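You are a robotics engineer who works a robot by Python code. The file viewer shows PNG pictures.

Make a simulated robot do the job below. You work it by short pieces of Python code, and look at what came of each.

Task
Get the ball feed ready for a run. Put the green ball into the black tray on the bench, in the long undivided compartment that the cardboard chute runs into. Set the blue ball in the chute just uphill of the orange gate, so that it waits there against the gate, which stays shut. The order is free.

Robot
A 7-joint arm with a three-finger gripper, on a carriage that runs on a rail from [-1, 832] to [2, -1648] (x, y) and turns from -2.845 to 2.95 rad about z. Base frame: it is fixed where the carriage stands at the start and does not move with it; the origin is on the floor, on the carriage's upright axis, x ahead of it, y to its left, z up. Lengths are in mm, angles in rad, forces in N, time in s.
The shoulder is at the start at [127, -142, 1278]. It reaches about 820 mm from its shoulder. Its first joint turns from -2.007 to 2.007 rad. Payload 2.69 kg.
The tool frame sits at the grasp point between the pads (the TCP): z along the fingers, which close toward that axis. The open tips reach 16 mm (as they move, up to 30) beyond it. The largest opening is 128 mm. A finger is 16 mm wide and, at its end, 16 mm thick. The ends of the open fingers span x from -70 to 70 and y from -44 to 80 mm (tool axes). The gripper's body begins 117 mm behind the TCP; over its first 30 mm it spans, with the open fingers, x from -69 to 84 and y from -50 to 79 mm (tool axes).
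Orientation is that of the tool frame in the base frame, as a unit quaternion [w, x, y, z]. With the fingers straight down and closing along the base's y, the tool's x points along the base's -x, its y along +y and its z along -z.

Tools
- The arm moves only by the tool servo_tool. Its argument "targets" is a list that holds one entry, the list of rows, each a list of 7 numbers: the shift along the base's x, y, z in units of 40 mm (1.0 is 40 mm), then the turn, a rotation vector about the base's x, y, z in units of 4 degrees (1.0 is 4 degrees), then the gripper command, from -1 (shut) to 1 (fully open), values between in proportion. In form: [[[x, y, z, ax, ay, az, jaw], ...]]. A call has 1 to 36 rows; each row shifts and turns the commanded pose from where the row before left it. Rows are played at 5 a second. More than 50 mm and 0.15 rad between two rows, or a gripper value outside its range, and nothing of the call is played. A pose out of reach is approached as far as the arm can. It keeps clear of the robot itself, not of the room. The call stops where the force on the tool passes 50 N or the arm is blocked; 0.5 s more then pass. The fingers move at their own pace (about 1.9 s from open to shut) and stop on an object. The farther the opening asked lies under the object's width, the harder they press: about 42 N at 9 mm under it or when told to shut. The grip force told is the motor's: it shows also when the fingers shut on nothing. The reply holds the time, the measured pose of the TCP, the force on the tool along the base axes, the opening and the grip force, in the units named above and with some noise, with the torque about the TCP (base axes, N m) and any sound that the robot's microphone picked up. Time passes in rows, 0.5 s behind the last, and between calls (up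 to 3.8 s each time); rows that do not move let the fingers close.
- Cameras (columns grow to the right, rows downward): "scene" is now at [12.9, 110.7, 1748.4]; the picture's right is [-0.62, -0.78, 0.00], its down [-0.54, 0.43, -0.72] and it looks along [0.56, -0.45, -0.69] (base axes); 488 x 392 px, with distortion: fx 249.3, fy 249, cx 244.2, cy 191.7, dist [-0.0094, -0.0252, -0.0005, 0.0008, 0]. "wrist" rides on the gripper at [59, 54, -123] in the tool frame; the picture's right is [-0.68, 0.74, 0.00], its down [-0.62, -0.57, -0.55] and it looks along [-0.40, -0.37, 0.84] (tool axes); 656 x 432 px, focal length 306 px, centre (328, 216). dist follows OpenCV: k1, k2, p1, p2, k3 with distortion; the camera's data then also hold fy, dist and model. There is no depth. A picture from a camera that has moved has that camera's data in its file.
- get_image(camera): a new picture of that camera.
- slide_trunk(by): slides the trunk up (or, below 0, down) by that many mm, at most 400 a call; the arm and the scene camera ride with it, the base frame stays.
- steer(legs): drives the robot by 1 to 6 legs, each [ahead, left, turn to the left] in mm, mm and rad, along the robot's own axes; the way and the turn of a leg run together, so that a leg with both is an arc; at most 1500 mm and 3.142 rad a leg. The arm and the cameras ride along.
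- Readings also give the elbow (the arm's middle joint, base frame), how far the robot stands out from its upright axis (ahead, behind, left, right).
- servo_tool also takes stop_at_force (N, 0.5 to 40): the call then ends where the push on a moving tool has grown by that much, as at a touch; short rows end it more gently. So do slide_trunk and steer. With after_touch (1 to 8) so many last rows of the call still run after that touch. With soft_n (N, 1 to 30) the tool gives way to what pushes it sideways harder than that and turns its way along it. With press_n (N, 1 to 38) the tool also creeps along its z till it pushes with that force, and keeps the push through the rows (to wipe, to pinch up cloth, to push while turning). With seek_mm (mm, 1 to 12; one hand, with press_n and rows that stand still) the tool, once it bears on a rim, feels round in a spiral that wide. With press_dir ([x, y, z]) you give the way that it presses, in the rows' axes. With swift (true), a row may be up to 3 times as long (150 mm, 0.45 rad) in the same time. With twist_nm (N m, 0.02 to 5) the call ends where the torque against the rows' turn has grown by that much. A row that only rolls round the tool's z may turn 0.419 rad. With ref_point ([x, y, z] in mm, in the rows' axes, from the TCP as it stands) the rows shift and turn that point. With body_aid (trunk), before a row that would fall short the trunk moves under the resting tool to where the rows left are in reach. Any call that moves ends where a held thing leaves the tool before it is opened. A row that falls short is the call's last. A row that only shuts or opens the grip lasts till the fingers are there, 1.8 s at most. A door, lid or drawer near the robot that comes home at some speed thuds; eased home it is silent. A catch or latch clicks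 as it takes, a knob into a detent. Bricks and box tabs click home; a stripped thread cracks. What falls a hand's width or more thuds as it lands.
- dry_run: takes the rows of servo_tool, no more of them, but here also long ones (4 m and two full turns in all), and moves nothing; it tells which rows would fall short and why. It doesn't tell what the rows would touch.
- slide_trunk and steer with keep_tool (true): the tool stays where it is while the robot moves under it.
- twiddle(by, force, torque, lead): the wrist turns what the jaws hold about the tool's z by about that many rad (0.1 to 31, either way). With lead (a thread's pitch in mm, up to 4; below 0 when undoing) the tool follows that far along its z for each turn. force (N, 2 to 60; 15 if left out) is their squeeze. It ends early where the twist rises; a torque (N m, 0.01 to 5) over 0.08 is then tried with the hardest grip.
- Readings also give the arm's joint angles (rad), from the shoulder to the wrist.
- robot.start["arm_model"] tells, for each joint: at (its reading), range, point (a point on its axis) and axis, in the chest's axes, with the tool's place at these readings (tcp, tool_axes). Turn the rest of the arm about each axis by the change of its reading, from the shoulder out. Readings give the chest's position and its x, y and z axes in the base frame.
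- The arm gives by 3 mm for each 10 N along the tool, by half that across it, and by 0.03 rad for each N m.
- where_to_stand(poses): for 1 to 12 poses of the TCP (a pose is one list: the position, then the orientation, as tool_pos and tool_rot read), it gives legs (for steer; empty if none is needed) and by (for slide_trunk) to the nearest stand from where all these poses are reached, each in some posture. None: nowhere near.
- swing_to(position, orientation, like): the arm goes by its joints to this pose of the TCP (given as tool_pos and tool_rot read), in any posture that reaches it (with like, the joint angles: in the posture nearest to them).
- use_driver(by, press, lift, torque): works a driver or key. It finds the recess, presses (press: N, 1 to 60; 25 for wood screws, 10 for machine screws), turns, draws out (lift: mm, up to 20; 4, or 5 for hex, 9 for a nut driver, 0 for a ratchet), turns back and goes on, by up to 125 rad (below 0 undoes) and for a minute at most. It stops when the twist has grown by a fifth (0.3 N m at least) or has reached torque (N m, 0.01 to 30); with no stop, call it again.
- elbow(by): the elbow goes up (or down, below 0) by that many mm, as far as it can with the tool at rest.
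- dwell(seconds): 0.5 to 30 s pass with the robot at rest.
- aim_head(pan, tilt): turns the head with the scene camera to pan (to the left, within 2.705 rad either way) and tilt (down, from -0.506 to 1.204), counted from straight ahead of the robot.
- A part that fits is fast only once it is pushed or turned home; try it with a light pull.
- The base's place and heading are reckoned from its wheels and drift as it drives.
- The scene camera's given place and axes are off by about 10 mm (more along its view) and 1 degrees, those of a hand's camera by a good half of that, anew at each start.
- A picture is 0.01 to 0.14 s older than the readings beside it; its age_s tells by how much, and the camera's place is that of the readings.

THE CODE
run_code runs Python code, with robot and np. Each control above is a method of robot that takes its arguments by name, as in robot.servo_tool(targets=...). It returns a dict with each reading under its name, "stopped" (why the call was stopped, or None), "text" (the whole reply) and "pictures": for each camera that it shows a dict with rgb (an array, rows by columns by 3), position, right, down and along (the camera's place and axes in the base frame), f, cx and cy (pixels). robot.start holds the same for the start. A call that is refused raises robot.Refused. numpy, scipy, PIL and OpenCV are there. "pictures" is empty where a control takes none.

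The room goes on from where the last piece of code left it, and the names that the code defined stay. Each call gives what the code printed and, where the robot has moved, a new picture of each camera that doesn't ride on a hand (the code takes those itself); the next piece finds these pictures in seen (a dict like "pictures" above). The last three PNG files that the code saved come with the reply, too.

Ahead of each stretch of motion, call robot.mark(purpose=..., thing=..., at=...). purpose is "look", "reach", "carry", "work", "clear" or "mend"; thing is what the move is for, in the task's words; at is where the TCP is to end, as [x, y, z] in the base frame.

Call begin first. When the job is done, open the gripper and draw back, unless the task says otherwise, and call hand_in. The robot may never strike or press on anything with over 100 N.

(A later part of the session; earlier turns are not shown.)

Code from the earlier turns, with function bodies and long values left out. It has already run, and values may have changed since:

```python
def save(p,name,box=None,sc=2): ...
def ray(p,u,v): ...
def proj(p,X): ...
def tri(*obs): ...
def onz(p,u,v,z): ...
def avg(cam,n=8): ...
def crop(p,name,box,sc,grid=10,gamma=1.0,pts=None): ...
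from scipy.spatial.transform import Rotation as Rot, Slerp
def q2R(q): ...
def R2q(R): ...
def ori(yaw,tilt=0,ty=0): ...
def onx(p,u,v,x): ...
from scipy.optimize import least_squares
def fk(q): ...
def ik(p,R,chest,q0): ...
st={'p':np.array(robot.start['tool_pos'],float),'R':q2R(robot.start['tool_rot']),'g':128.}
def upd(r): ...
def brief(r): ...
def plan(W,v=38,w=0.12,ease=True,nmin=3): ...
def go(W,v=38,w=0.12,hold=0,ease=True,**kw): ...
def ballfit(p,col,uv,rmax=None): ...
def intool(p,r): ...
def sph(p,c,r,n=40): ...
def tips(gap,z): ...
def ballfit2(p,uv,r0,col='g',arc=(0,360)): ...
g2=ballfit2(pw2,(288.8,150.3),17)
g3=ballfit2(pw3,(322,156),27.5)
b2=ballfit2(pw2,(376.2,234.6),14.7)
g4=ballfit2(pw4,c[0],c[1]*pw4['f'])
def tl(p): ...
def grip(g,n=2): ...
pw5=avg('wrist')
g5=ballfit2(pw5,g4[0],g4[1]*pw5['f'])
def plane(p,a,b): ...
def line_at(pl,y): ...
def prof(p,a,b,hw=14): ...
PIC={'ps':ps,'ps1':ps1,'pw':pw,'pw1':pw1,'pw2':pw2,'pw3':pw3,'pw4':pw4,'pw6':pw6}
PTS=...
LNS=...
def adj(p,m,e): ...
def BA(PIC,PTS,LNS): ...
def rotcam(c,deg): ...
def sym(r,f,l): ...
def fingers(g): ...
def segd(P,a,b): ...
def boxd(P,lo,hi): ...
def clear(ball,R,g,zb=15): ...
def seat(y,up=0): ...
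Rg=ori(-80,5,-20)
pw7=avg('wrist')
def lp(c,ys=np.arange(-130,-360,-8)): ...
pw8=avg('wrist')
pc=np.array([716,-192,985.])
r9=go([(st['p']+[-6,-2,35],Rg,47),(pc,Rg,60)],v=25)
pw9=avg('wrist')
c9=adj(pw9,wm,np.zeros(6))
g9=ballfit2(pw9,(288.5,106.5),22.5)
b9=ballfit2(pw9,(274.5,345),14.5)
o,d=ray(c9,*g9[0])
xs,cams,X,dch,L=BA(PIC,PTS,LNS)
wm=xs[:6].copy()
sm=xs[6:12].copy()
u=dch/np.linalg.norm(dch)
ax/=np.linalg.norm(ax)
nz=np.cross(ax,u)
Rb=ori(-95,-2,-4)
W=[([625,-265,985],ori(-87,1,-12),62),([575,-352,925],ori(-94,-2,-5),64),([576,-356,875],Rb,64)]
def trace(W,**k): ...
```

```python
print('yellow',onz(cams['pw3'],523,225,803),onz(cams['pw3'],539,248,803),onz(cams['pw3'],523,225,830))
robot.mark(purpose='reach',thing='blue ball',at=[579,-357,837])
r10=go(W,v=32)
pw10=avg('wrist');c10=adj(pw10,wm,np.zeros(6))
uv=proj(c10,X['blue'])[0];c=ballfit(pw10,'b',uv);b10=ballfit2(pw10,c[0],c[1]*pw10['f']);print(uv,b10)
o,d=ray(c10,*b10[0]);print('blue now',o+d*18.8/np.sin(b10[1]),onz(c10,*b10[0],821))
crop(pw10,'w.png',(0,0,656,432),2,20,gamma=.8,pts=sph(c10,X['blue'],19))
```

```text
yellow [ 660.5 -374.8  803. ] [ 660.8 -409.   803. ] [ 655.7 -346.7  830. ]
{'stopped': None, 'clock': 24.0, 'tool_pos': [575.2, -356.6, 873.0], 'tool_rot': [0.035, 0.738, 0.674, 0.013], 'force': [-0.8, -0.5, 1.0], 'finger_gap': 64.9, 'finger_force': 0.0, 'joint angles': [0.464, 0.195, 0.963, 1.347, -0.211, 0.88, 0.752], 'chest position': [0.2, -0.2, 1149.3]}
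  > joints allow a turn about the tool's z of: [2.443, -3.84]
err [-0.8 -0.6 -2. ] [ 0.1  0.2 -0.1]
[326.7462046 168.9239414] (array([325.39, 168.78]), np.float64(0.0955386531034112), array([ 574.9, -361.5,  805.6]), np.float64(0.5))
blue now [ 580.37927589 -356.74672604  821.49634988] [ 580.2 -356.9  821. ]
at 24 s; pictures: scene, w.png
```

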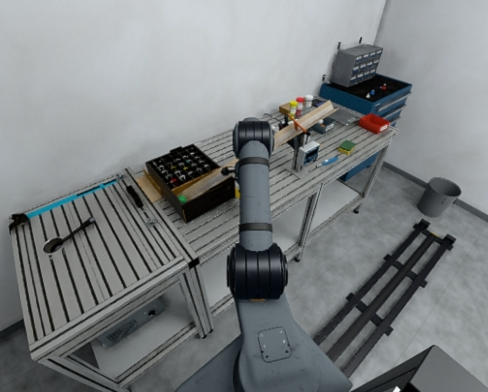

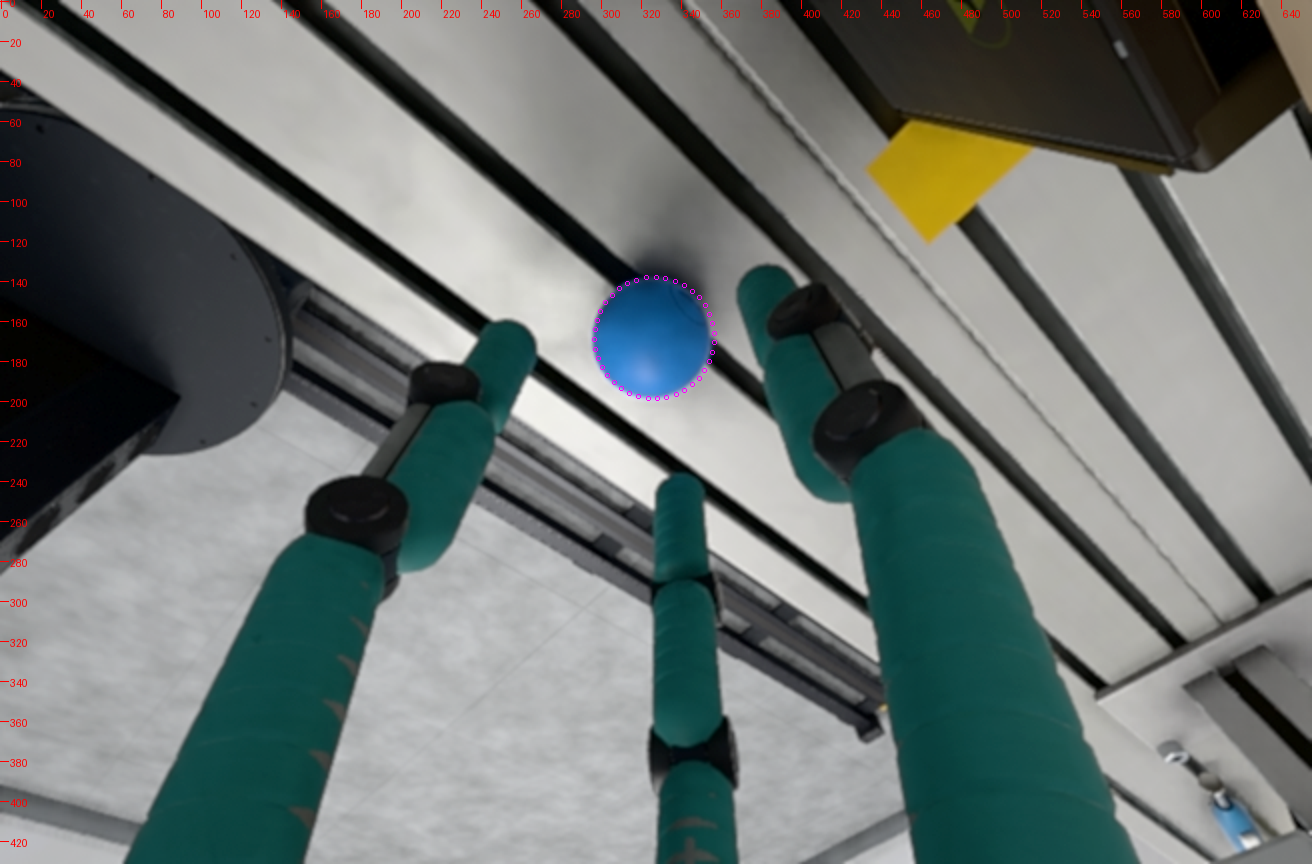

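```python
pb=np.array([580.3,-357,821.3])-Rb.apply([0,0,16.5])
robot.mark(purpose='reach',thing='blue ball',at=[float(v) for v in pb])
go([(pb,Rb,58)],v=20)
r11=grip(33)
pw11=avg('wrist');c11=adj(pw11,wm,np.zeros(6))
b11=ballfit2(pw11,(325,198),34.5,arc=(110,160,235,290,40,60));print(b11)
tc=adj(tl(pw11),wm,np.zeros(6));o,d=ray(tc,*b11[0]);print('in tool',o+d*18.8/np.sin(b11[1]))
crop(pw11,'w.png',(0,0,656,432),2,20,gamma=.8)
```

```text
{'stopped': None, 'clock': 25.6, 'tool_pos': [579.7, -357.4, 837.2], 'tool_rot': [0.039, 0.737, 0.675, 0.014], 'force': [0.1, -1.0, -0.9], 'finger_gap': 56.7, 'finger_force': 0.1, 'joint angles': [0.456, 0.202, 1.049, 1.328, -0.187, 0.794, 0.778], 'chest position': [0.2, -0.1, 1149.3]}
  > joints allow a turn about the tool's z of: [2.443, -3.84]
err [ 0.6 -1.  -0.5] [-0.2 -0.2  0. ]
{'stopped': None, 'clock': 26.8, 'tool_pos': [579.7, -357.4, 837.3], 'tool_rot': [0.039, 0.737, 0.675, 0.014], 'force': [-0.9, 0.4, -1.0], 'finger_gap': 37.2, 'finger_force': 14.5, 'joint angles': [0.456, 0.202, 1.049, 1.328, -0.187, 0.794, 0.778], 'chest position': [0.2, -0.1, 1149.3]}
  > mean force: [0.07, 0.14, 0.03]
  > joints allow a turn about the tool's z of: [2.443, -3.84]
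(array([324.84, 198.48]), np.float64(0.11326959595425522), array([ 575.9, -362.4,  807.9]), np.float64(0.63))
in tool [-0.10271811 -0.5489949  17.07585364]
at 27 s; pictures: scene, w.png
```

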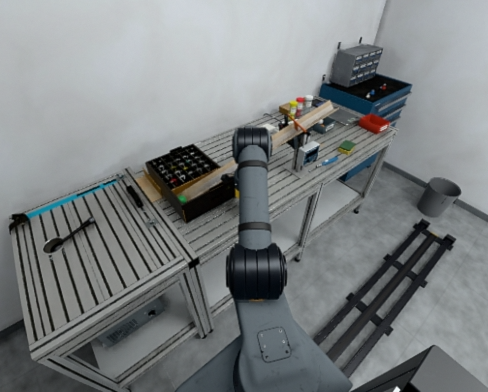

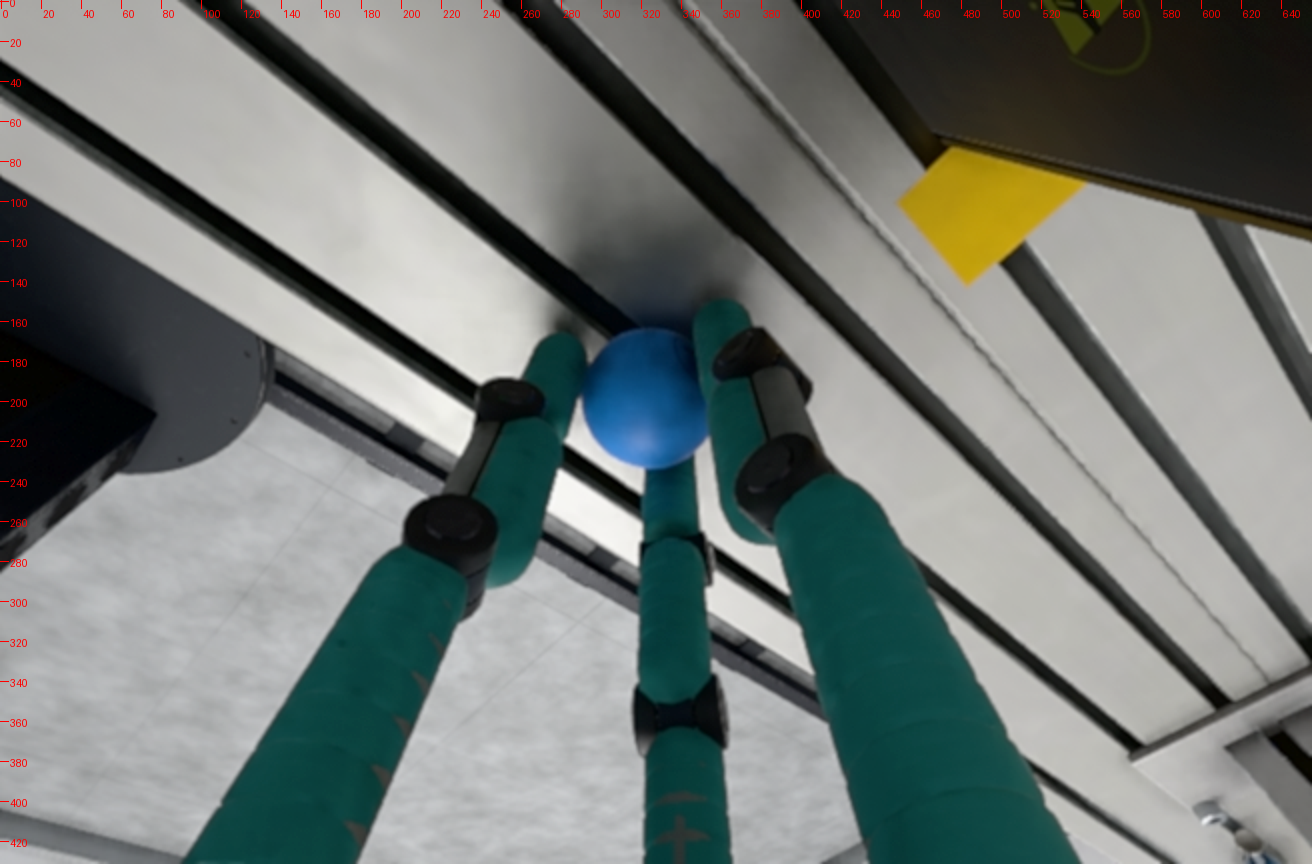

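```python
def seg3(P,a,b):
    t=np.clip((P-a)@(b-a)/((b-a)@(b-a)),0,1);return np.linalg.norm(P-a-t[:,None]*(b-a),axis=1)
def cw(a,s,n): return L['bot']+a*ax+s*u+n*nz
def clearb(ball,R,g,zb=17):
    F=fingers(g);P=R.apply(F[:,:3]-[0,0,zb])+ball;w=F[:,3]
    Q3=(P-L['bot'])@np.c_[ax,u,nz];Q=Q3[:,[0,2]]
    return np.array([(d-w).min() for d in[segd(Q,(-35,21),(0,0)),segd(Q,(0,0),(26,40)),seg3(P,X['gnear'],X['gfar'])-5,boxd(Q3,[-35,-529,15],[10,-524,70])]]).round(1)
res=[]
for gap in(6,10,15):
  for yaw in range(-130,-45,10):
    for tilt in range(-10,25,5):
      for ty in(0,-5,-10,-15,-20,-25):
        R=ori(yaw,tilt,ty)
        for up_ in range(2,22,1):
            b=cw(-4.6,-529-19-gap,25)+[0,0,up_];c=clearb(b,R,46)
            if c[:2].min()>=1.5 and c[2:].min()>=5: res.append((up_,gap,yaw,tilt,ty,b.round(1),c));break
res.sort(key=lambda r:r[0]+r[1]*.33+.03*abs(r[3]))
for r in res[:14]:print(r)
q=np.array(r11['joint angles'])
for cy in(0,-300,-400,-500):
  for cz in(1149,1300):
    out=[]
    for p,R in[([575,-370+cy,1170],ori(-80,5,-18)),([615,-725,1170],ori(-75,10,-15)),([626,-710,1090],ori(-75,10,-15))]:
        qq,e=ik(np.array(p),R,np.array([0,cy,cz]),q);out.append((round(e),qq.round(2)))
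    print(cy,cz,*out,sep='\n   ')
```

```text
(11, 10, -70, 5, -25, array([ 635.5, -708.4, 1076.4]), array([ 1.8,  1.6, 14.3,  5.2]))
(12, 10, -70, 0, -25, array([ 635.5, -708.4, 1077.4]), array([ 1.7,  2. , 12.1,  5.2]))
(14, 6, -60, 0, -15, array([ 636.2, -704.7, 1078.1]), array([2.1, 1.7, 5.3, 6.3]))
(11, 15, -70, 5, -25, array([ 634.6, -713.1, 1078. ]), array([ 1.8,  1.6, 18.7, 10.2]))
(13, 10, -70, -5, -25, array([ 635.5, -708.4, 1078.4]), array([1.5, 1.9, 8.9, 5.4]))
(13, 10, -70, 5, -20, array([ 635.5, -708.4, 1078.4]), array([ 4.3,  1.6, 14.1,  6.6]))
(13, 10, -70, 10, -20, array([ 635.5, -708.4, 1078.4]), array([ 5.5,  1.7, 14.4,  7.1]))
(12, 15, -70, 0, -25, array([ 634.6, -713.1, 1079. ]), array([ 1.7,  2. , 17. , 10.2]))
(15, 6, -60, 0, -20, array([ 636.2, -704.7, 1079.1]), array([1.6, 3. , 5.5, 7. ]))
(15, 6, -60, 5, -10, array([ 636.2, -704.7, 1079.1]), array([6. , 2. , 6.1, 5.9]))
(15, 6, -60, 5, -15, array([ 636.2, -704.7, 1079.1]), array([4.2, 1.6, 6.1, 6.4]))
(14, 10, -60, 0, -15, array([ 635.5, -708.4, 1079.4]), array([2.1, 1.7, 9. , 9.6]))
(15, 6, -70, 15, -15, array([ 636.2, -704.7, 1079.1]), array([ 6.1,  2.2, 11.2,  5.1]))
(15, 6, -70, 20, -10, array([ 636.2, -704.7, 1079.1]), array([ 4.1,  1.6, 12. ,  6.6]))
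0
   1149
   (0, array([ 0.73,  0.02,  0.66,  0.71, -0.36,  1.95,  0.03]))
   (209, array([ 1.02, -0.  ,  1.06,  0.27, -0.13,  1.59, -0.13]))
   (185, array([ 1.  , -0.  ,  1.17,  0.27, -0.11,  1.53, -0.12]))
0
   1300
   (0, array([0.65, 0.13, 0.65, 1.38, 0.03, 1.14, 0.12]))
   (178, array([ 1.01, -0.  ,  1.27,  0.27, -0.08,  1.43, -0.13]))
   (166, array([ 0.99, -0.  ,  1.39,  0.27, -0.04,  1.32, -0.11]))
-300
   1149
   (0, array([ 0.73,  0.02,  0.66,  0.71, -0.36,  1.95,  0.03]))
   (52, array([ 0.78, -0.  ,  0.93,  0.27, -0.44,  2.18, -0.15]))
   (24, array([ 0.75, -0.  ,  1.06,  0.27, -0.38,  2.06, -0.1 ]))
-300
   1300
   (0, array([0.65, 0.13, 0.65, 1.38, 0.03, 1.14, 0.12]))
   (9, array([ 0.78, -0.  ,  1.19,  0.27, -0.32,  1.94, -0.1 ]))
   (0, array([ 0.73,  0.02,  1.22,  0.54, -0.15,  1.58, -0.  ]))
-400
   1149
   (0, array([ 0.73,  0.02,  0.66,  0.71, -0.36,  1.95,  0.03]))
   (9, array([ 0.66, -0.  ,  0.88,  0.27, -0.56,  2.35, -0.14]))
   (0, array([ 0.61,  0.02,  0.74,  0.91, -0.21,  1.68,  0.11]))
-400
   1300
   (0, array([0.65, 0.13, 0.65, 1.38, 0.03, 1.14, 0.12]))
   (0, array([ 0.61,  0.06,  0.76,  1.16, -0.05,  1.35,  0.11]))
   (0, array([0.56, 0.08, 0.87, 1.3 , 0.1 , 1.06, 0.13]))
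-500
   1149
   (0, array([ 0.73,  0.02,  0.66,  0.71, -0.36,  1.95,  0.03]))
   (0, array([ 0.53, -0.02,  0.5 ,  0.99, -0.29,  1.82,  0.21]))
   (0, array([ 0.48,  0.01,  0.49,  1.35, -0.09,  1.38,  0.31]))
-500
   1300
   (0, array([0.65, 0.13, 0.65, 1.38, 0.03, 1.14, 0.12]))
   (0, array([0.48, 0.04, 0.55, 1.56, 0.06, 1.08, 0.27]))
   (0, array([0.44, 0.06, 0.7 , 1.66, 0.24, 0.8 , 0.24]))
at 27 s; pictures: none, as the robot has not moved
```

```python
Rp=ori(-70,7,-20)
robot.mark(purpose='carry',thing='blue ball',at=[629,-711,1094])
r=robot.slide_trunk(by=170);upd(r);brief(r)
pw12=avg('wrist')
W=[([598,-345,1182],Rp,33)]
t=robot.dry_run(targets=[plan(W)])['text'];print(t)
if 'every row' in t and not r['stopped']:
    r13=go(W,v=36)
    pw13=avg('wrist');ps13=avg('scene');c13=adj(pw13,wm,np.zeros(6))
    crop(pw13,'w.png',(0,0,656,432),2,20,gamma=.8,pts=np.vstack([lp(c13,np.arange(-200,-870,-20)),proj(c13,[X['gnear'],X['gfar'],X['gtip']])]))
    c12=adj(pw12,wm,np.zeros(6))
    crop(pw12,'w1.png',(0,0,656,432),2,20,gamma=.8,pts=lp(c12,np.arange(-200,-870,-20)))
```

```text
{'stopped': None, 'clock': 29.7, 'tool_pos': [581.6, -357.4, 1007.8], 'tool_rot': [0.039, 0.737, 0.675, 0.014], 'force': [0.3, 0.2, 0.4], 'finger_gap': 37.2, 'finger_force': 14.7, 'joint angles': [0.524, 0.11, 1.045, 1.337, -0.188, 0.789, 0.806], 'chest position': [-0.5, 0.6, 1318.8]}
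every row is in reach
{'stopped': None, 'clock': 31.8, 'tool_pos': [597.0, -345.2, 1182.1], 'tool_rot': [0.104, 0.556, 0.811, 0.149], 'force': [-0.1, 0.6, 0.9], 'finger_gap': 37.2, 'finger_force': 14.3, 'joint angles': [0.705, 0.003, 0.665, 1.396, 0.099, 1.1, -0.021], 'chest position': [-0.5, 0.6, 1318.7]}
  > joints allow a turn about the tool's z of: [3.142, -3.142]
err [-1.  -0.2  0.1] [ 0.3  0.3 -0. ]
at 32 s; pictures: scene, w.png, w1.png
```

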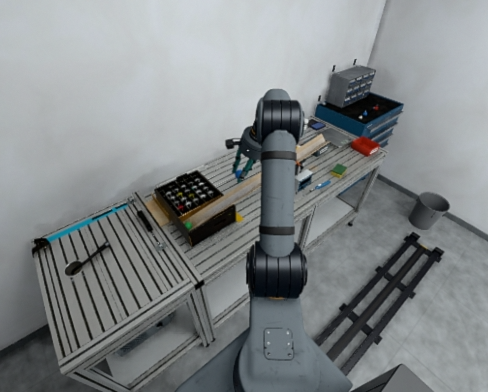

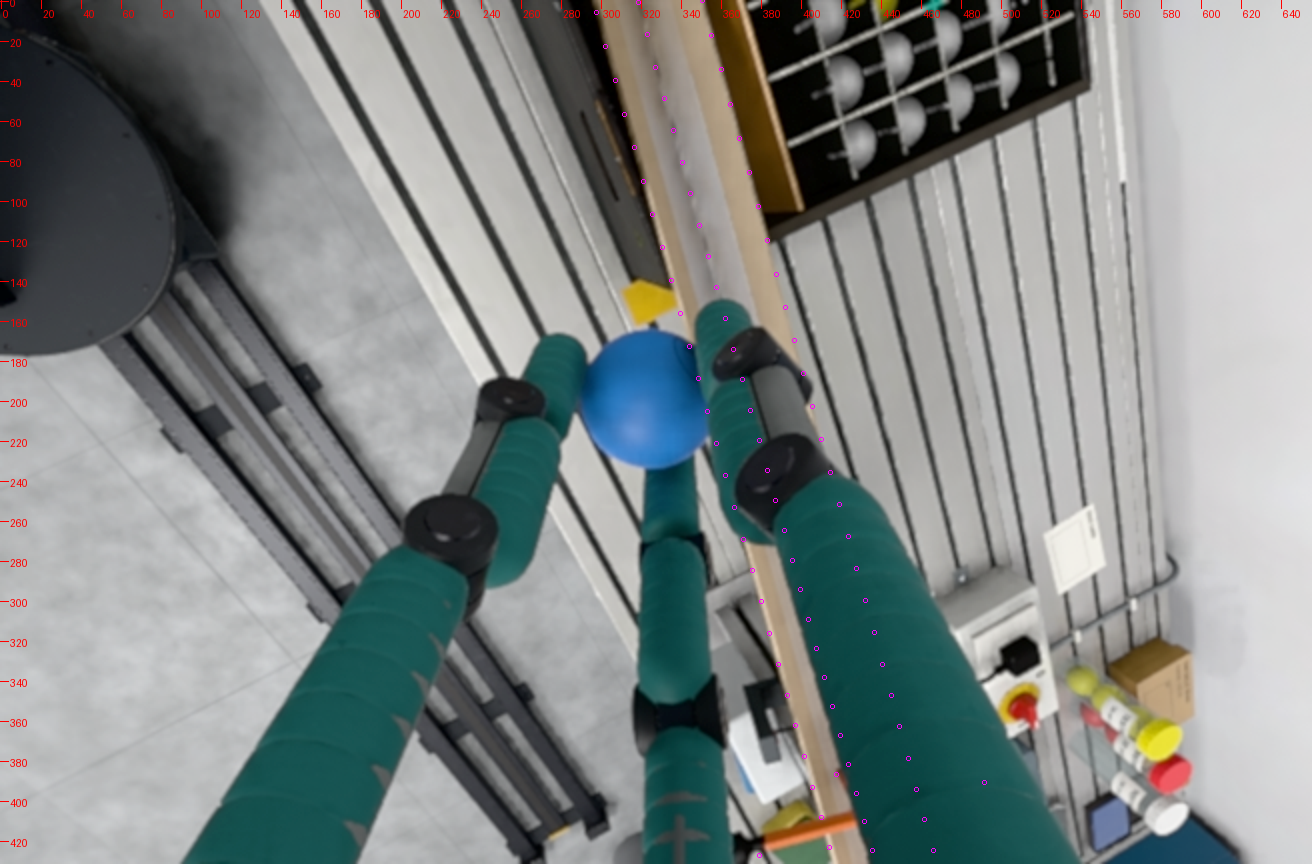

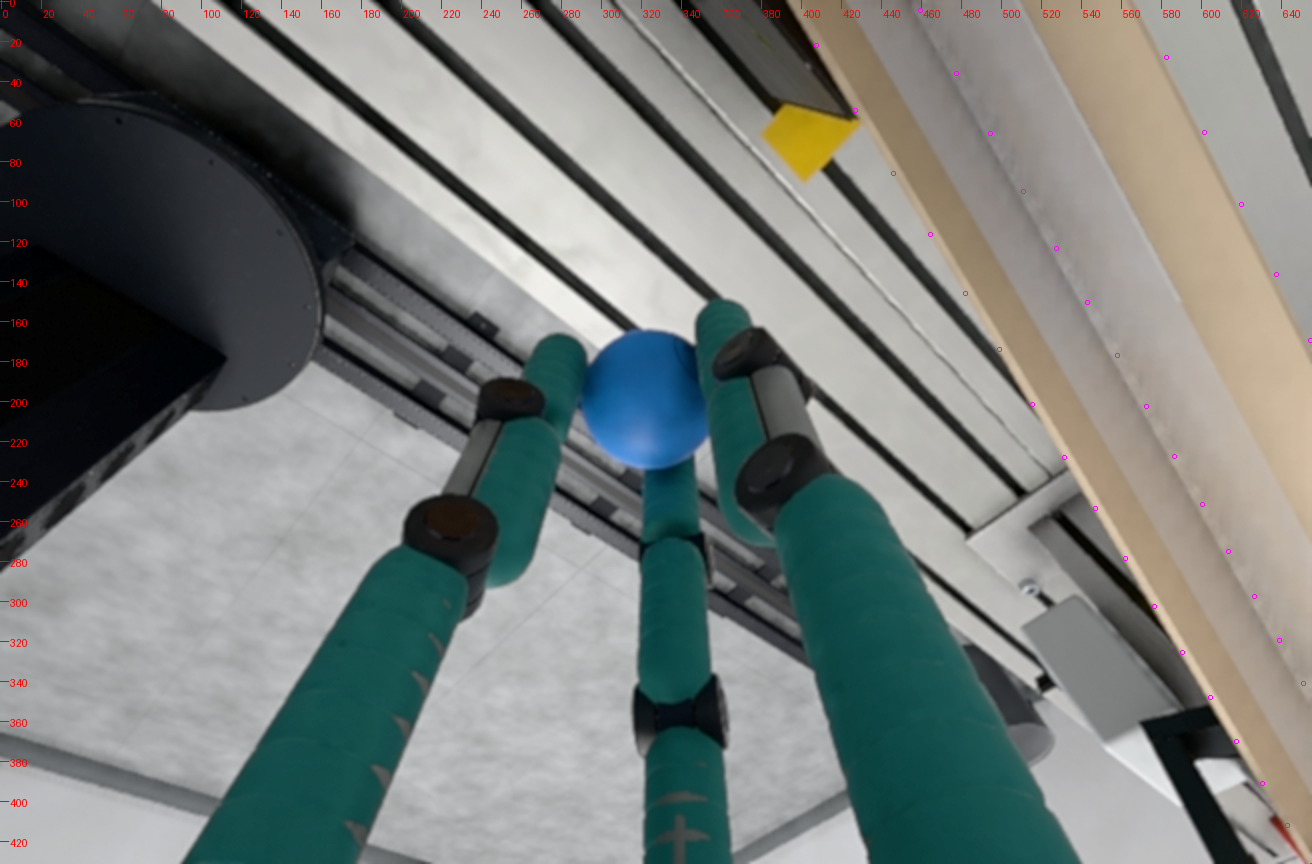

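```python
print('gnear',tri((c13,380,420),(cams['pw'],295,306.5),(cams['pw1'],288.5,378.5),(cams['ps1'],305.7,131.5)))
robot.mark(purpose='carry',thing='blue ball',at=[597,-715,1182])
r14=robot.steer(legs=[[0,-370,0]]);upd(r14);brief(r14);print(r14['robot x, y, heading'])
pw14=avg('wrist');ps14=avg('scene');c14=adj(pw14,wm,np.zeros(6))
crop(pw14,'w.png',(0,0,656,432),2,20,gamma=.8,pts=np.vstack([lp(c14,np.arange(-500,-870,-20)),proj(c14,[X['gnear'],X['gfar'],X['gtip']])]))
crop(ps14,'s.png',(170,120,310,260),7,10,gamma=.8)
```

```text
gnear (array([ 566.7, -653. , 1085.3]), [3.3, 1.9, 3.2, 1.1])
{'stopped': None, 'clock': 34.3, 'tool_pos': [593.4, -720.1, 1183.6], 'tool_rot': [0.108, 0.561, 0.808, 0.147], 'force': [-1.0, -0.2, 0.3], 'finger_gap': 37.2, 'finger_force': 14.4, 'joint angles': [0.705, 0.003, 0.658, 1.412, 0.11, 1.084, -0.023], 'chest position': [1.7, -367.1, 1319.2]}
[1.5, -370.7, -0.016]
at 34 s; pictures: scene, w.png, s.png
```

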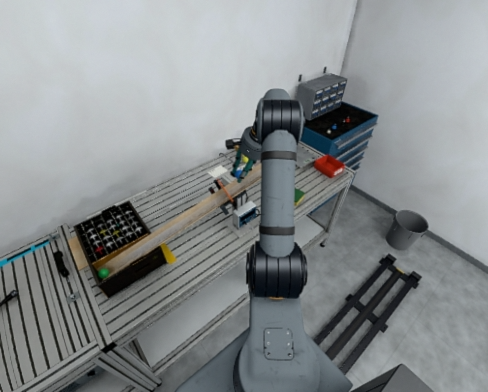

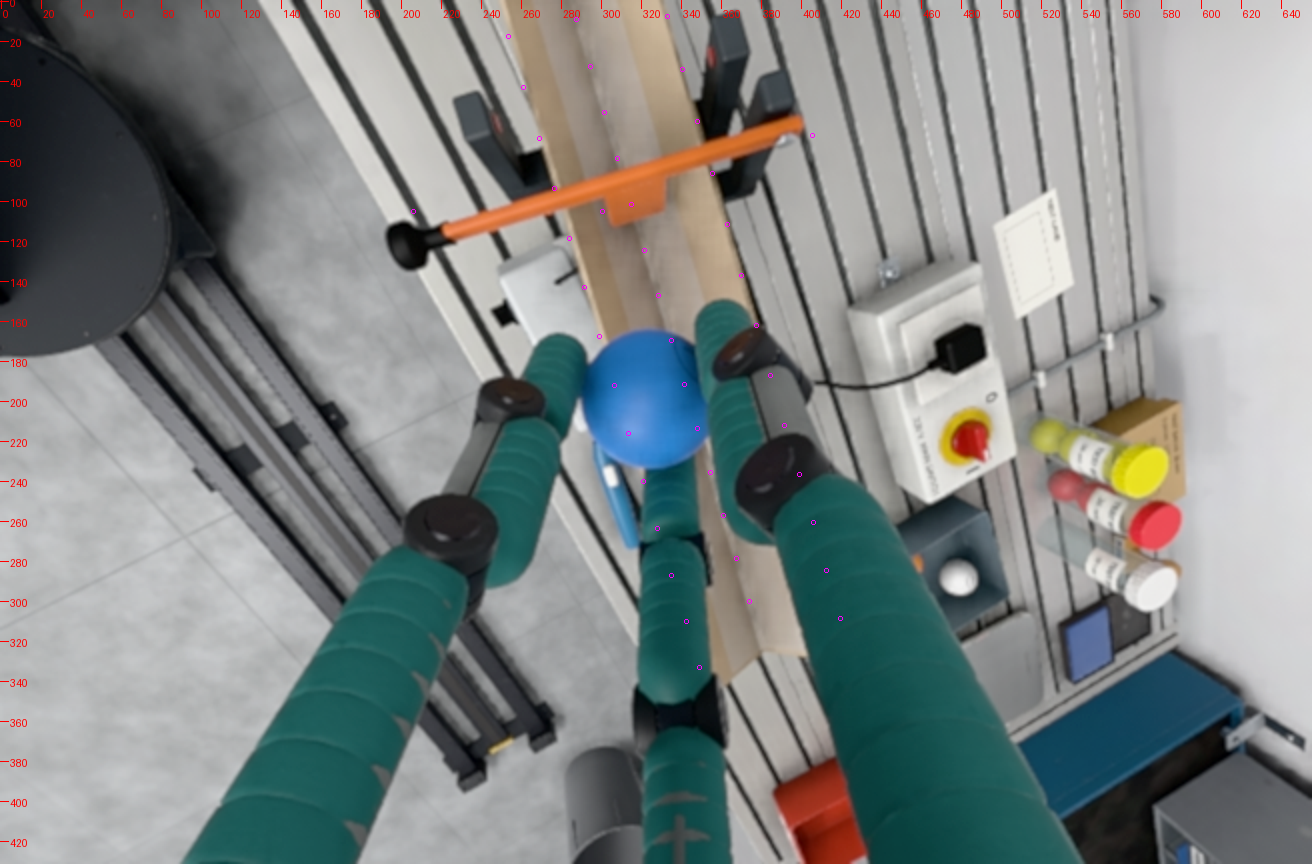

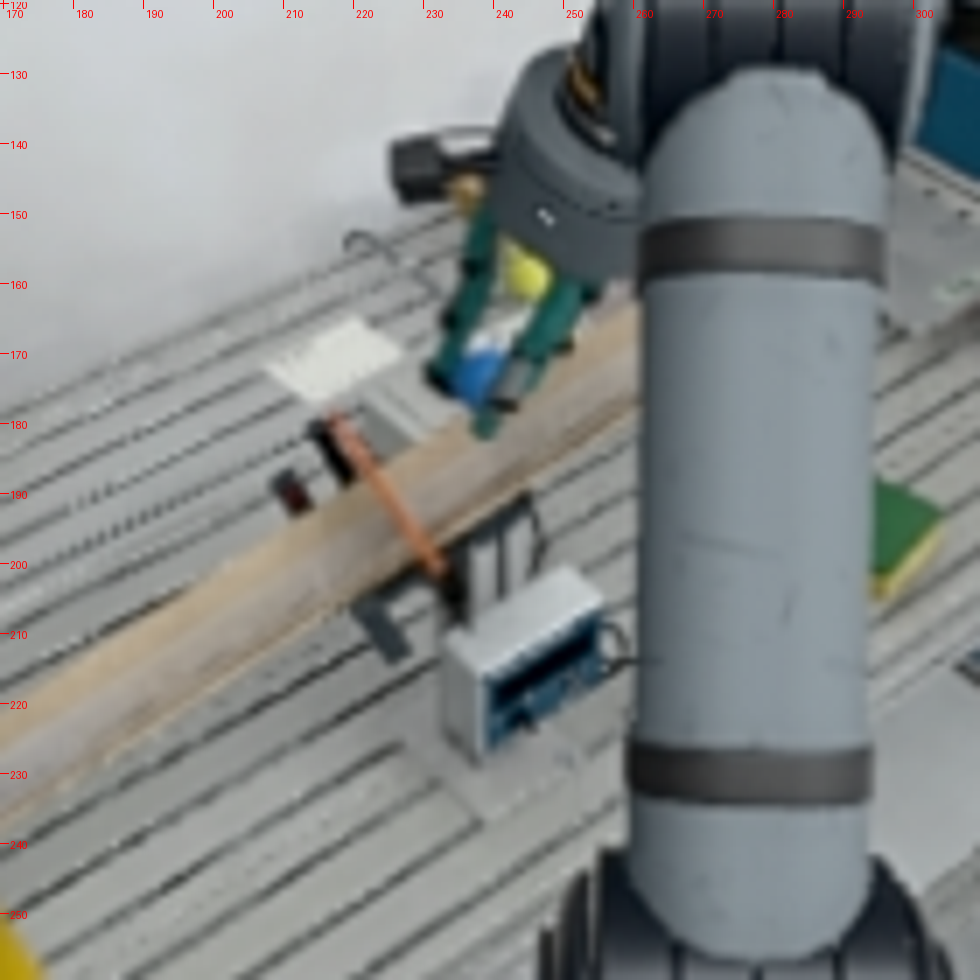

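```python
crop(pw14,'w1.png',(205,0,415,175),6,10)
crop(pw13,'w2.png',(350,330,450,432),9,10)
crop(pw14,'w3.png',(330,260,430,360),8,10)
```

```text
at 34 s; pictures: w1.png, w2.png, w3.png
```

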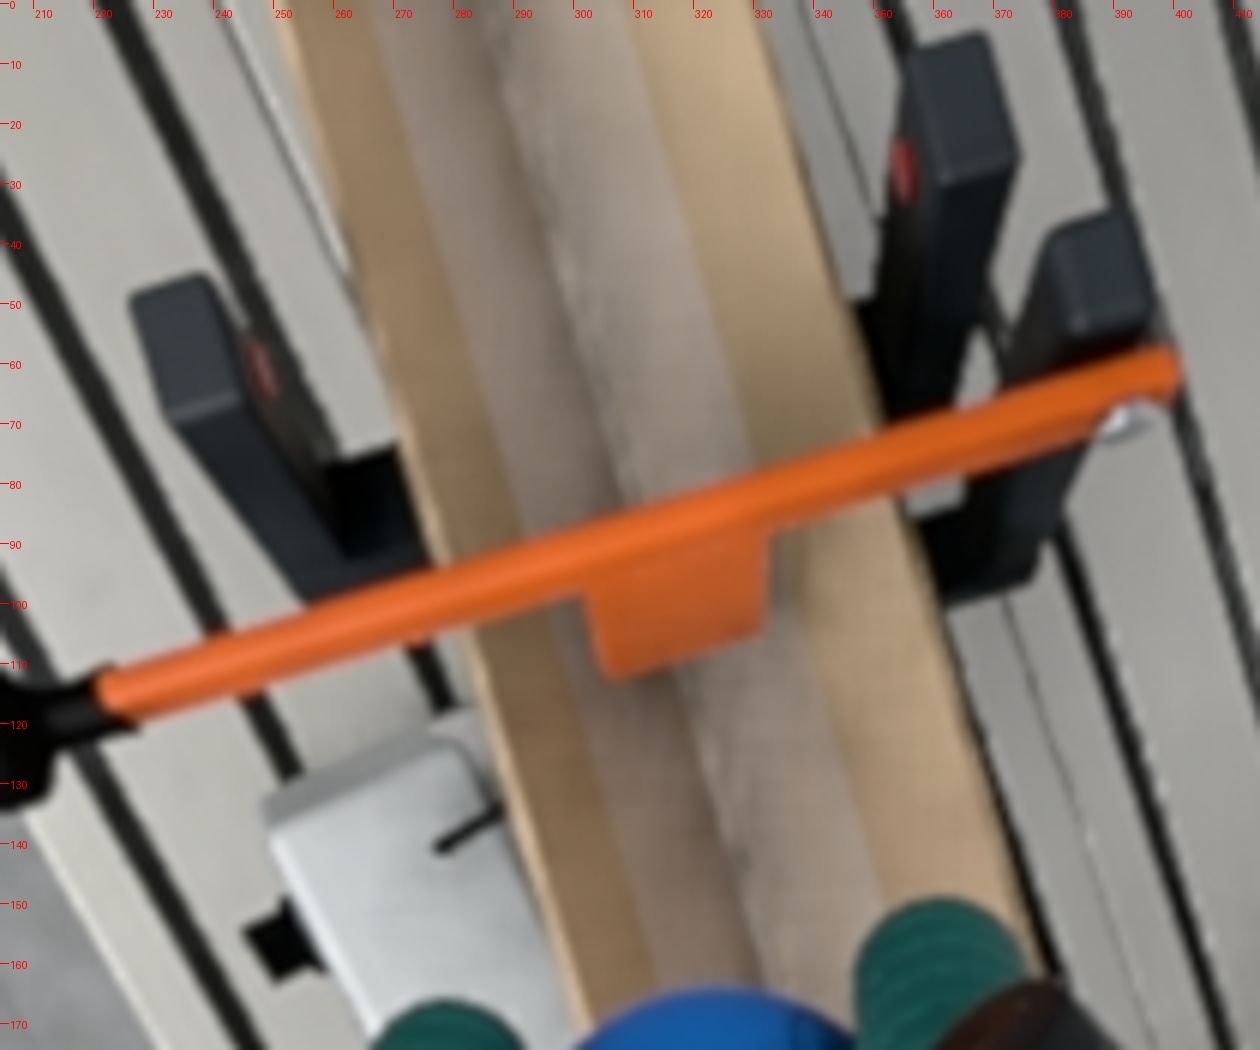

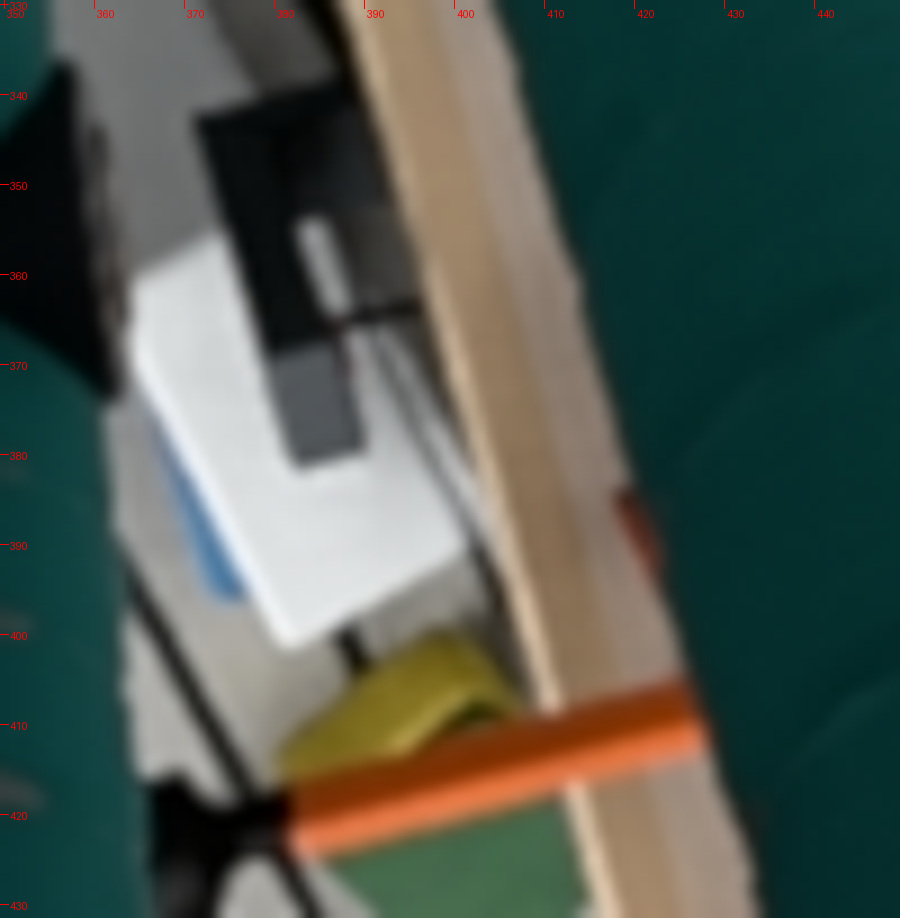

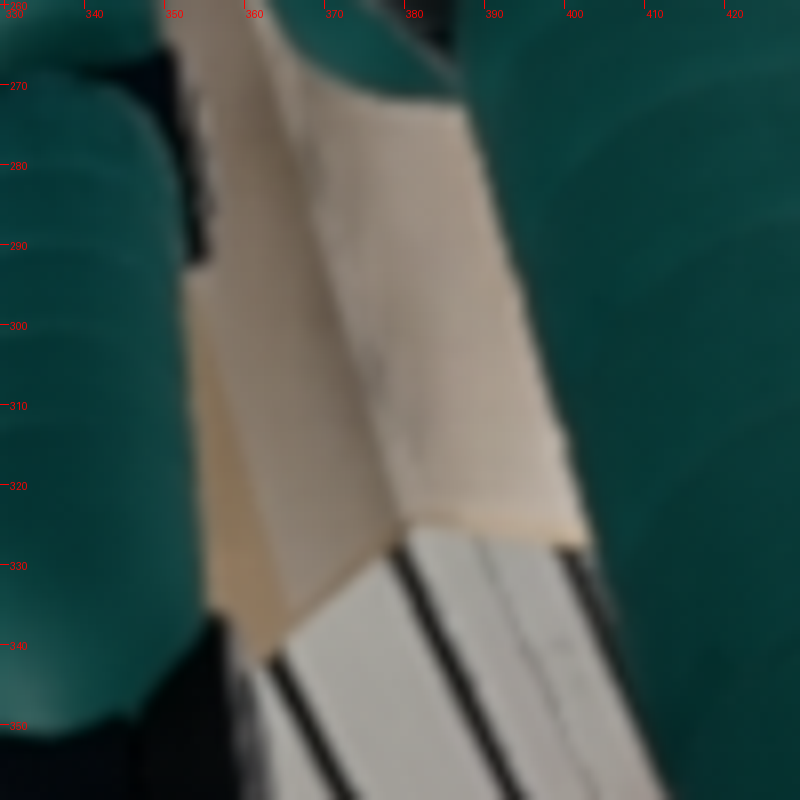

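```python
h=lambda x,y:(x/2-.25,y/2-.25)
PIC.update(pw12=pw12,pw13=pw13,pw14=pw14,ps14=ps14)
NEW={'pw14','ps14','pw15','ps15','pw16','ps16'}
for i,(a,b) in enumerate(zip([(1093,505),(1043,535),(1061,594),(1105,565)],[(1054,188),(993,228),(1018,319),(1074,280)])): PTS['pap%d'%i]={'pw13':h(*a),'pw14':h(*b)}
PTS['gnear']={'pw':(295,306.5),'pw1':(288.5,378.5),'ps1':(305.7,131.5),'pw13':(382,420.5),'pw14':(221,115.5),'ps14':(232.5,202)}
PTS['gfar'].update(pw14=(400.5,61),ps14=(217,178.5))
PTS['gtip'].update(pw14=(305.5,112.8),pw13=(417.5,384),pw12=(635,409))
PTS['topb'].update(pw14=(380,324))
PTS['plate'].update(ps14=(238.5,237.3),pw12=h(967,541))
PTS['s1']={'pw13':(382.3,382),'pw14':(232.5,70)};PTS['s2']={'pw13':(390.5,379.7),'pw14':(245,66)}
PTS['s3']={'pw13':(378.7,369),'pw14':(226,48.5)}
PTS['divend']['pw13']=h(801,210);PTS['grid']['pw13']=h(856,178)
PTS.pop('ef',None)
LNS['no'].update(pw14=[(250,0),(270.5,73),(288,132),(301,171)],pw13=[(387.5,330),(415.5,431)],pw12=[h(788,0),h(1210,705)])
LNS['ni'].update(pw14=[(253.5,0),(303.5,169)],pw13=[(390,330),(418,431)])
LNS['far'].update(pw14=[(331,0),(350,69),(362,101),(378,159)],pw12=[h(1137,0),h(1311,352)])
LNS['bot'].update(pw14=[(284,0),(307,79),(318,115),(332,163),(366,274),(380,324)],pw12=[h(915,0),h(1052,250),h(1298,680)])
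def BA(PIC,PTS,LNS):
    names=list(PIC);pn=list(PTS);ln=list(LNS)
    X0=[tri(*[(PIC[k],*uv) for k,uv in PTS[n].items()])[0] for n in pn]
    x0=np.r_[np.zeros(12+6*len(names)),np.ravel(X0),0.2,-0.35,np.tile([730,880],len(ln)),0,0,0,14,0]
    def unpack(x):
        cams={k:adj(PIC[k],x[:6] if k[1]=='w' else x[6:12],x[12+6*i:18+6*i]) for i,k in enumerate(names)}
        M=Rot.from_euler('z',x[-3],degrees=True).as_matrix()
        for k in names:
            if k not in NEW:
                for kk in('right','down','along'):cams[k][kk]=M@cams[k][kk]
                cams[k]['position']=M@(cams[k]['position']-[0,-370,0])+[x[-5],x[-4]-370,0]
        o=12+6*len(names);X=dict(zip(pn,x[o:o+3*len(pn)].reshape(-1,3)));o+=3*len(pn)
        d=np.array([x[o],1,x[o+1]]);L={n:np.array([x[o+2+2*i],-200,x[o+3+2*i]]) for i,n in enumerate(ln)}
        return cams,X,d,L
    def f(x,v=False):
        cams,X,d,L=unpack(x);R=[x[:3]/4,x[3:6]/.6,x[6:9]/12,x[9:12]/1,x[-5:-2]/[3,6,.5]]
        for i,k in enumerate(names):
            e=x[12+6*i:18+6*i];R+=[e[:3]/(1 if k[1]=='w' else .5),e[3:]/(.2 if k[1]=='w' else .05)]
        for n in pn:
            for k,uv in PTS[n].items():
                R.append((proj(cams[k],X[n])[0]-uv)/.6)
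                if v and np.abs(R[-1]).max()>2.5:print(n,k,(R[-1]*.6).round(1))
        for n in ln:
            for k,U in LNS[n].items():
                nn=np.cross(L[n]-cams[k]['position'],d);nn/=np.linalg.norm(nn)
                R.append(np.array([nn@ray(cams[k],*uv)[1]*cams[k]['f']/.8 for uv in U]))
                if v and np.abs(R[-1]).max()>2:print(n,k,(R[-1]*.8).round(1))
        c=adj(tl(pw5),x[:6],np.zeros(6));hb=np.array([0,0,x[-2]])
        R.append((proj(c,hb)[0]-g5[0])/1.5)
        for cc,XX,g in[(c,hb,g5),(cams['pw2'],X['green'],g2),(cams['pw3'],X['green'],g3),(cams['pw4'],X['green'],g4),(cams['pw2'],X['blue'],b2)]:
            R.append([((np.arcsin((19+x[-1])/np.linalg.norm(XX-cc['position']))-g[1])*305.6)/.4])
        R.append([x[-1]/.4,(X['green'][2]-X['blue'][2])/.3])
        return np.concatenate(R)
    s=least_squares(f,x0,loss='soft_l1',f_scale=2,x_scale='jac',max_nfev=25,ftol=1e-4);f(s.x,True)
    print('cost',s.cost,'wm',s.x[:6].round(2),'sm',s.x[6:12].round(2),s.x[-5:].round(2))
    return s.x,*unpack(s.x)
def refit():
    global xs,cams,X,dch,L,wm,sm,u,ax,nz
    xs,cams,X,dch,L=BA(PIC,PTS,LNS);wm=xs[:6].copy();sm=xs[6:12].copy()
    u=dch/np.linalg.norm(dch);ax=np.cross(u,[0,0,1]);ax/=np.linalg.norm(ax);nz=np.cross(ax,u);print(dch,L['bot'])
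    for k in L:print(k,((L[k]-L['bot'])@ax).round(1),((L[k]-L['bot'])@nz).round(1))
    for k in X:
        if k[:2] in('gt','gn','gf','to'):print(k,X[k].round(1),((X[k]-L['bot'])@np.c_[ax,u,nz]).round(1))
refit()
```

```text
gtip pw [-0.9 -1.6]
gtip pw1 [-0.8 -2.8]
gtip ps1 [1.  1.8]
gtip pw12 [32.9  0.3]
gnear pw1 [-1.  -1.5]
gfar pw1 [2.2 1.1]
plate pw [-0.3  3.1]
plate ps1 [ 0.3 -2.4]
plate pw12 [-2.6 -0.7]
no pw [-1.  -1.   0.6 -2. ]
no pw9 [ 2.1 -1.6 -0.7]
far pw6 [-0.2  0.8 -1.7]
far pw7 [-1.8  0.2]
bot pw9 [2.8 1.3 1.8]
bot pw12 [ 0.2 -0.2  1.7]
cost 243.57260556633017 wm [ 2.23 -1.33 -4.   -0.07 -0.24 -0.37] sm [-1.55  2.17  6.69  0.74  0.28  0.  ] [-0.74  3.71 -0.07 15.07 -0.13]
[ 0.19511991  1.         -0.3506665 ] [ 739.3446879  -200.          857.80928985]
no -34.2 18.1
ni -31.0 19.2
far 27.7 38.0
bot 0.0 0.0
gtip [ 631.3 -683.6 1038.7] [ -13.4 -527.3    9.8]
gnear [ 568.  -656.6 1078.3] [ -80.7 -526.5   52. ]
gfar [ 697.5 -674.6 1101. ] [  49.8 -527.2   75.7]
topn [ 567.1 -859.1 1126.1] [ -42.8 -730.2   32.4]
topf [ 623.4 -861.3 1143.2] [  12.8 -727.6   51.4]
topb [ 605.  -880.5 1100.1] [  -1.5 -734.7    3.4]
at 34 s; pictures: none, as the robot has not moved
```

```python
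del PTS['gtip']['pw12'],PTS['plate']['pw12']
refit()
def target(gap=9,up_=12):
    sg=min(((X[k]-L['bot'])@u) for k in('gtip','gnear','gfar'))-1
    return cw(-4.6,sg-19-gap,25.5)+[0,0,up_],sg
def clearb(ball,R,g,zb=17):
    F=fingers(g);P=R.apply(F[:,:3]-[0,0,zb])+ball;w=F[:,3];sg=target()[1]
    Q3=(P-L['bot'])@np.c_[ax,u,nz];Q=Q3[:,[0,2]]
    return np.array([(d-w).min() for d in[segd(Q,(-34,21),(0,0)),segd(Q,(0,0),(26,40)),seg3(P,X['gnear'],X['gfar'])-5,boxd(Q3,[-24,sg,9],[10,sg+4,66])]]).round(1)
bb,sg=target();pp=bb-Rp.apply([0,0,17]);print(bb,sg,pp,clearb(bb,Rp,38),clearb(bb,Rp,46))
ph=pp-Rp.apply([0,0,30]);W=[(ph,Rp,33)]
for p,R,g in trace(W,v=25):print(p.round(),clearb(p,R,38,0))
t=robot.dry_run(targets=[plan(W+[(pp,Rp,33)])])['text'];print(t)
if 'every row' in t:
    robot.mark(purpose='carry',thing='blue ball',at=[float(v) for v in pp])
    r15=go(W,v=25)
    pw15=avg('wrist');ps15=avg('scene');c15=adj(pw15,wm,np.zeros(6))
    crop(pw15,'w.png',(0,0,656,432),2,20,gamma=.8,pts=np.vstack([lp(c15,np.arange(-500,-870,-20)),proj(c15,[X['gnear'],X['gfar'],X['gtip']]),sph(c15,bb,19)]))
    crop(pw15,'w1.png',(170,0,450,200),5,10)
```

```text
gfar pw1 [2.1 0.8]
no pw [-0.9 -0.9  0.8 -1.8]
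no pw9 [ 1.9 -1.5 -0.4]
far pw7 [-1.8  0.3]
far pw14 [ 0.  -0.7  1.7  1.2]
bot pw9 [2.8 1.5 2. ]
cost 76.41089439566382 wm [ 2.38 -0.66 -3.84  0.02 -0.28 -0.37] sm [ 1.95 -9.76  4.62  0.12  0.1   0.01] [ 0.46 -0.44 -0.06 14.39 -0.19]
[ 0.19754424  1.         -0.35413305] [ 741.06479542 -200.          855.5667845 ]
no -34.3 19.0
ni -31.2 20.0
far 28.0 37.0
bot 0.0 0.0
gtip [ 630.8 -682.6 1047.5] [ -14.7 -530.4   18.9]
gnear [ 568.2 -656.8 1082.3] [ -81.  -529.4   56.1]
gfar [ 696.5 -674.6 1103.7] [  48.2 -529.4   78.7]
topn [ 570.8 -865.2 1123.9] [ -38.1 -735.6   28.5]
topf [ 629.1 -870.3 1139.2] [  20.1 -734.7   45. ]
topb [ 605.  -879.3 1101.6] [  -1.8 -735.1    5.1]
[ 635.77061204 -709.27978691 1075.230386  ] -531.379591867079 [ 629.99960883 -711.35156575 1091.08608701] [ 5.6  2.1 15.4  7.7] [ 4.   1.6 13.3  6.6]
[ 596. -720. 1178.] [67.7 74.2 64.  71.9]
[ 600. -719. 1166.] [57.7 64.  53.1 60.7]
[ 607. -717. 1149.] [43.5 49.4 37.9 45. ]
[ 614. -716. 1134.] [32.7 37.1 26.8 33.2]
[ 618. -715. 1124.] [26.9 29.  21.5 27.1]
[ 620. -715. 1119.] [24.1 24.9 19.8 24.1]
every row is in reach
{'stopped': None, 'clock': 35.9, 'tool_pos': [618.6, -717.9, 1118.6], 'tool_rot': [0.108, 0.556, 0.81, 0.149], 'force': [0.6, -0.7, -0.4], 'finger_gap': 37.2, 'finger_force': 14.4, 'joint angles': [0.67, 0.005, 0.815, 1.389, 0.206, 0.923, -0.026], 'chest position': [1.0, -369.2, 1318.3]}
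  > joints allow a turn about the tool's z of: [3.142, -3.142]
err [-1.2 -2.9 -0.5] [ 0.  -0.1 -0.2]
at 36 s; pictures: scene, w.png, w1.png
```

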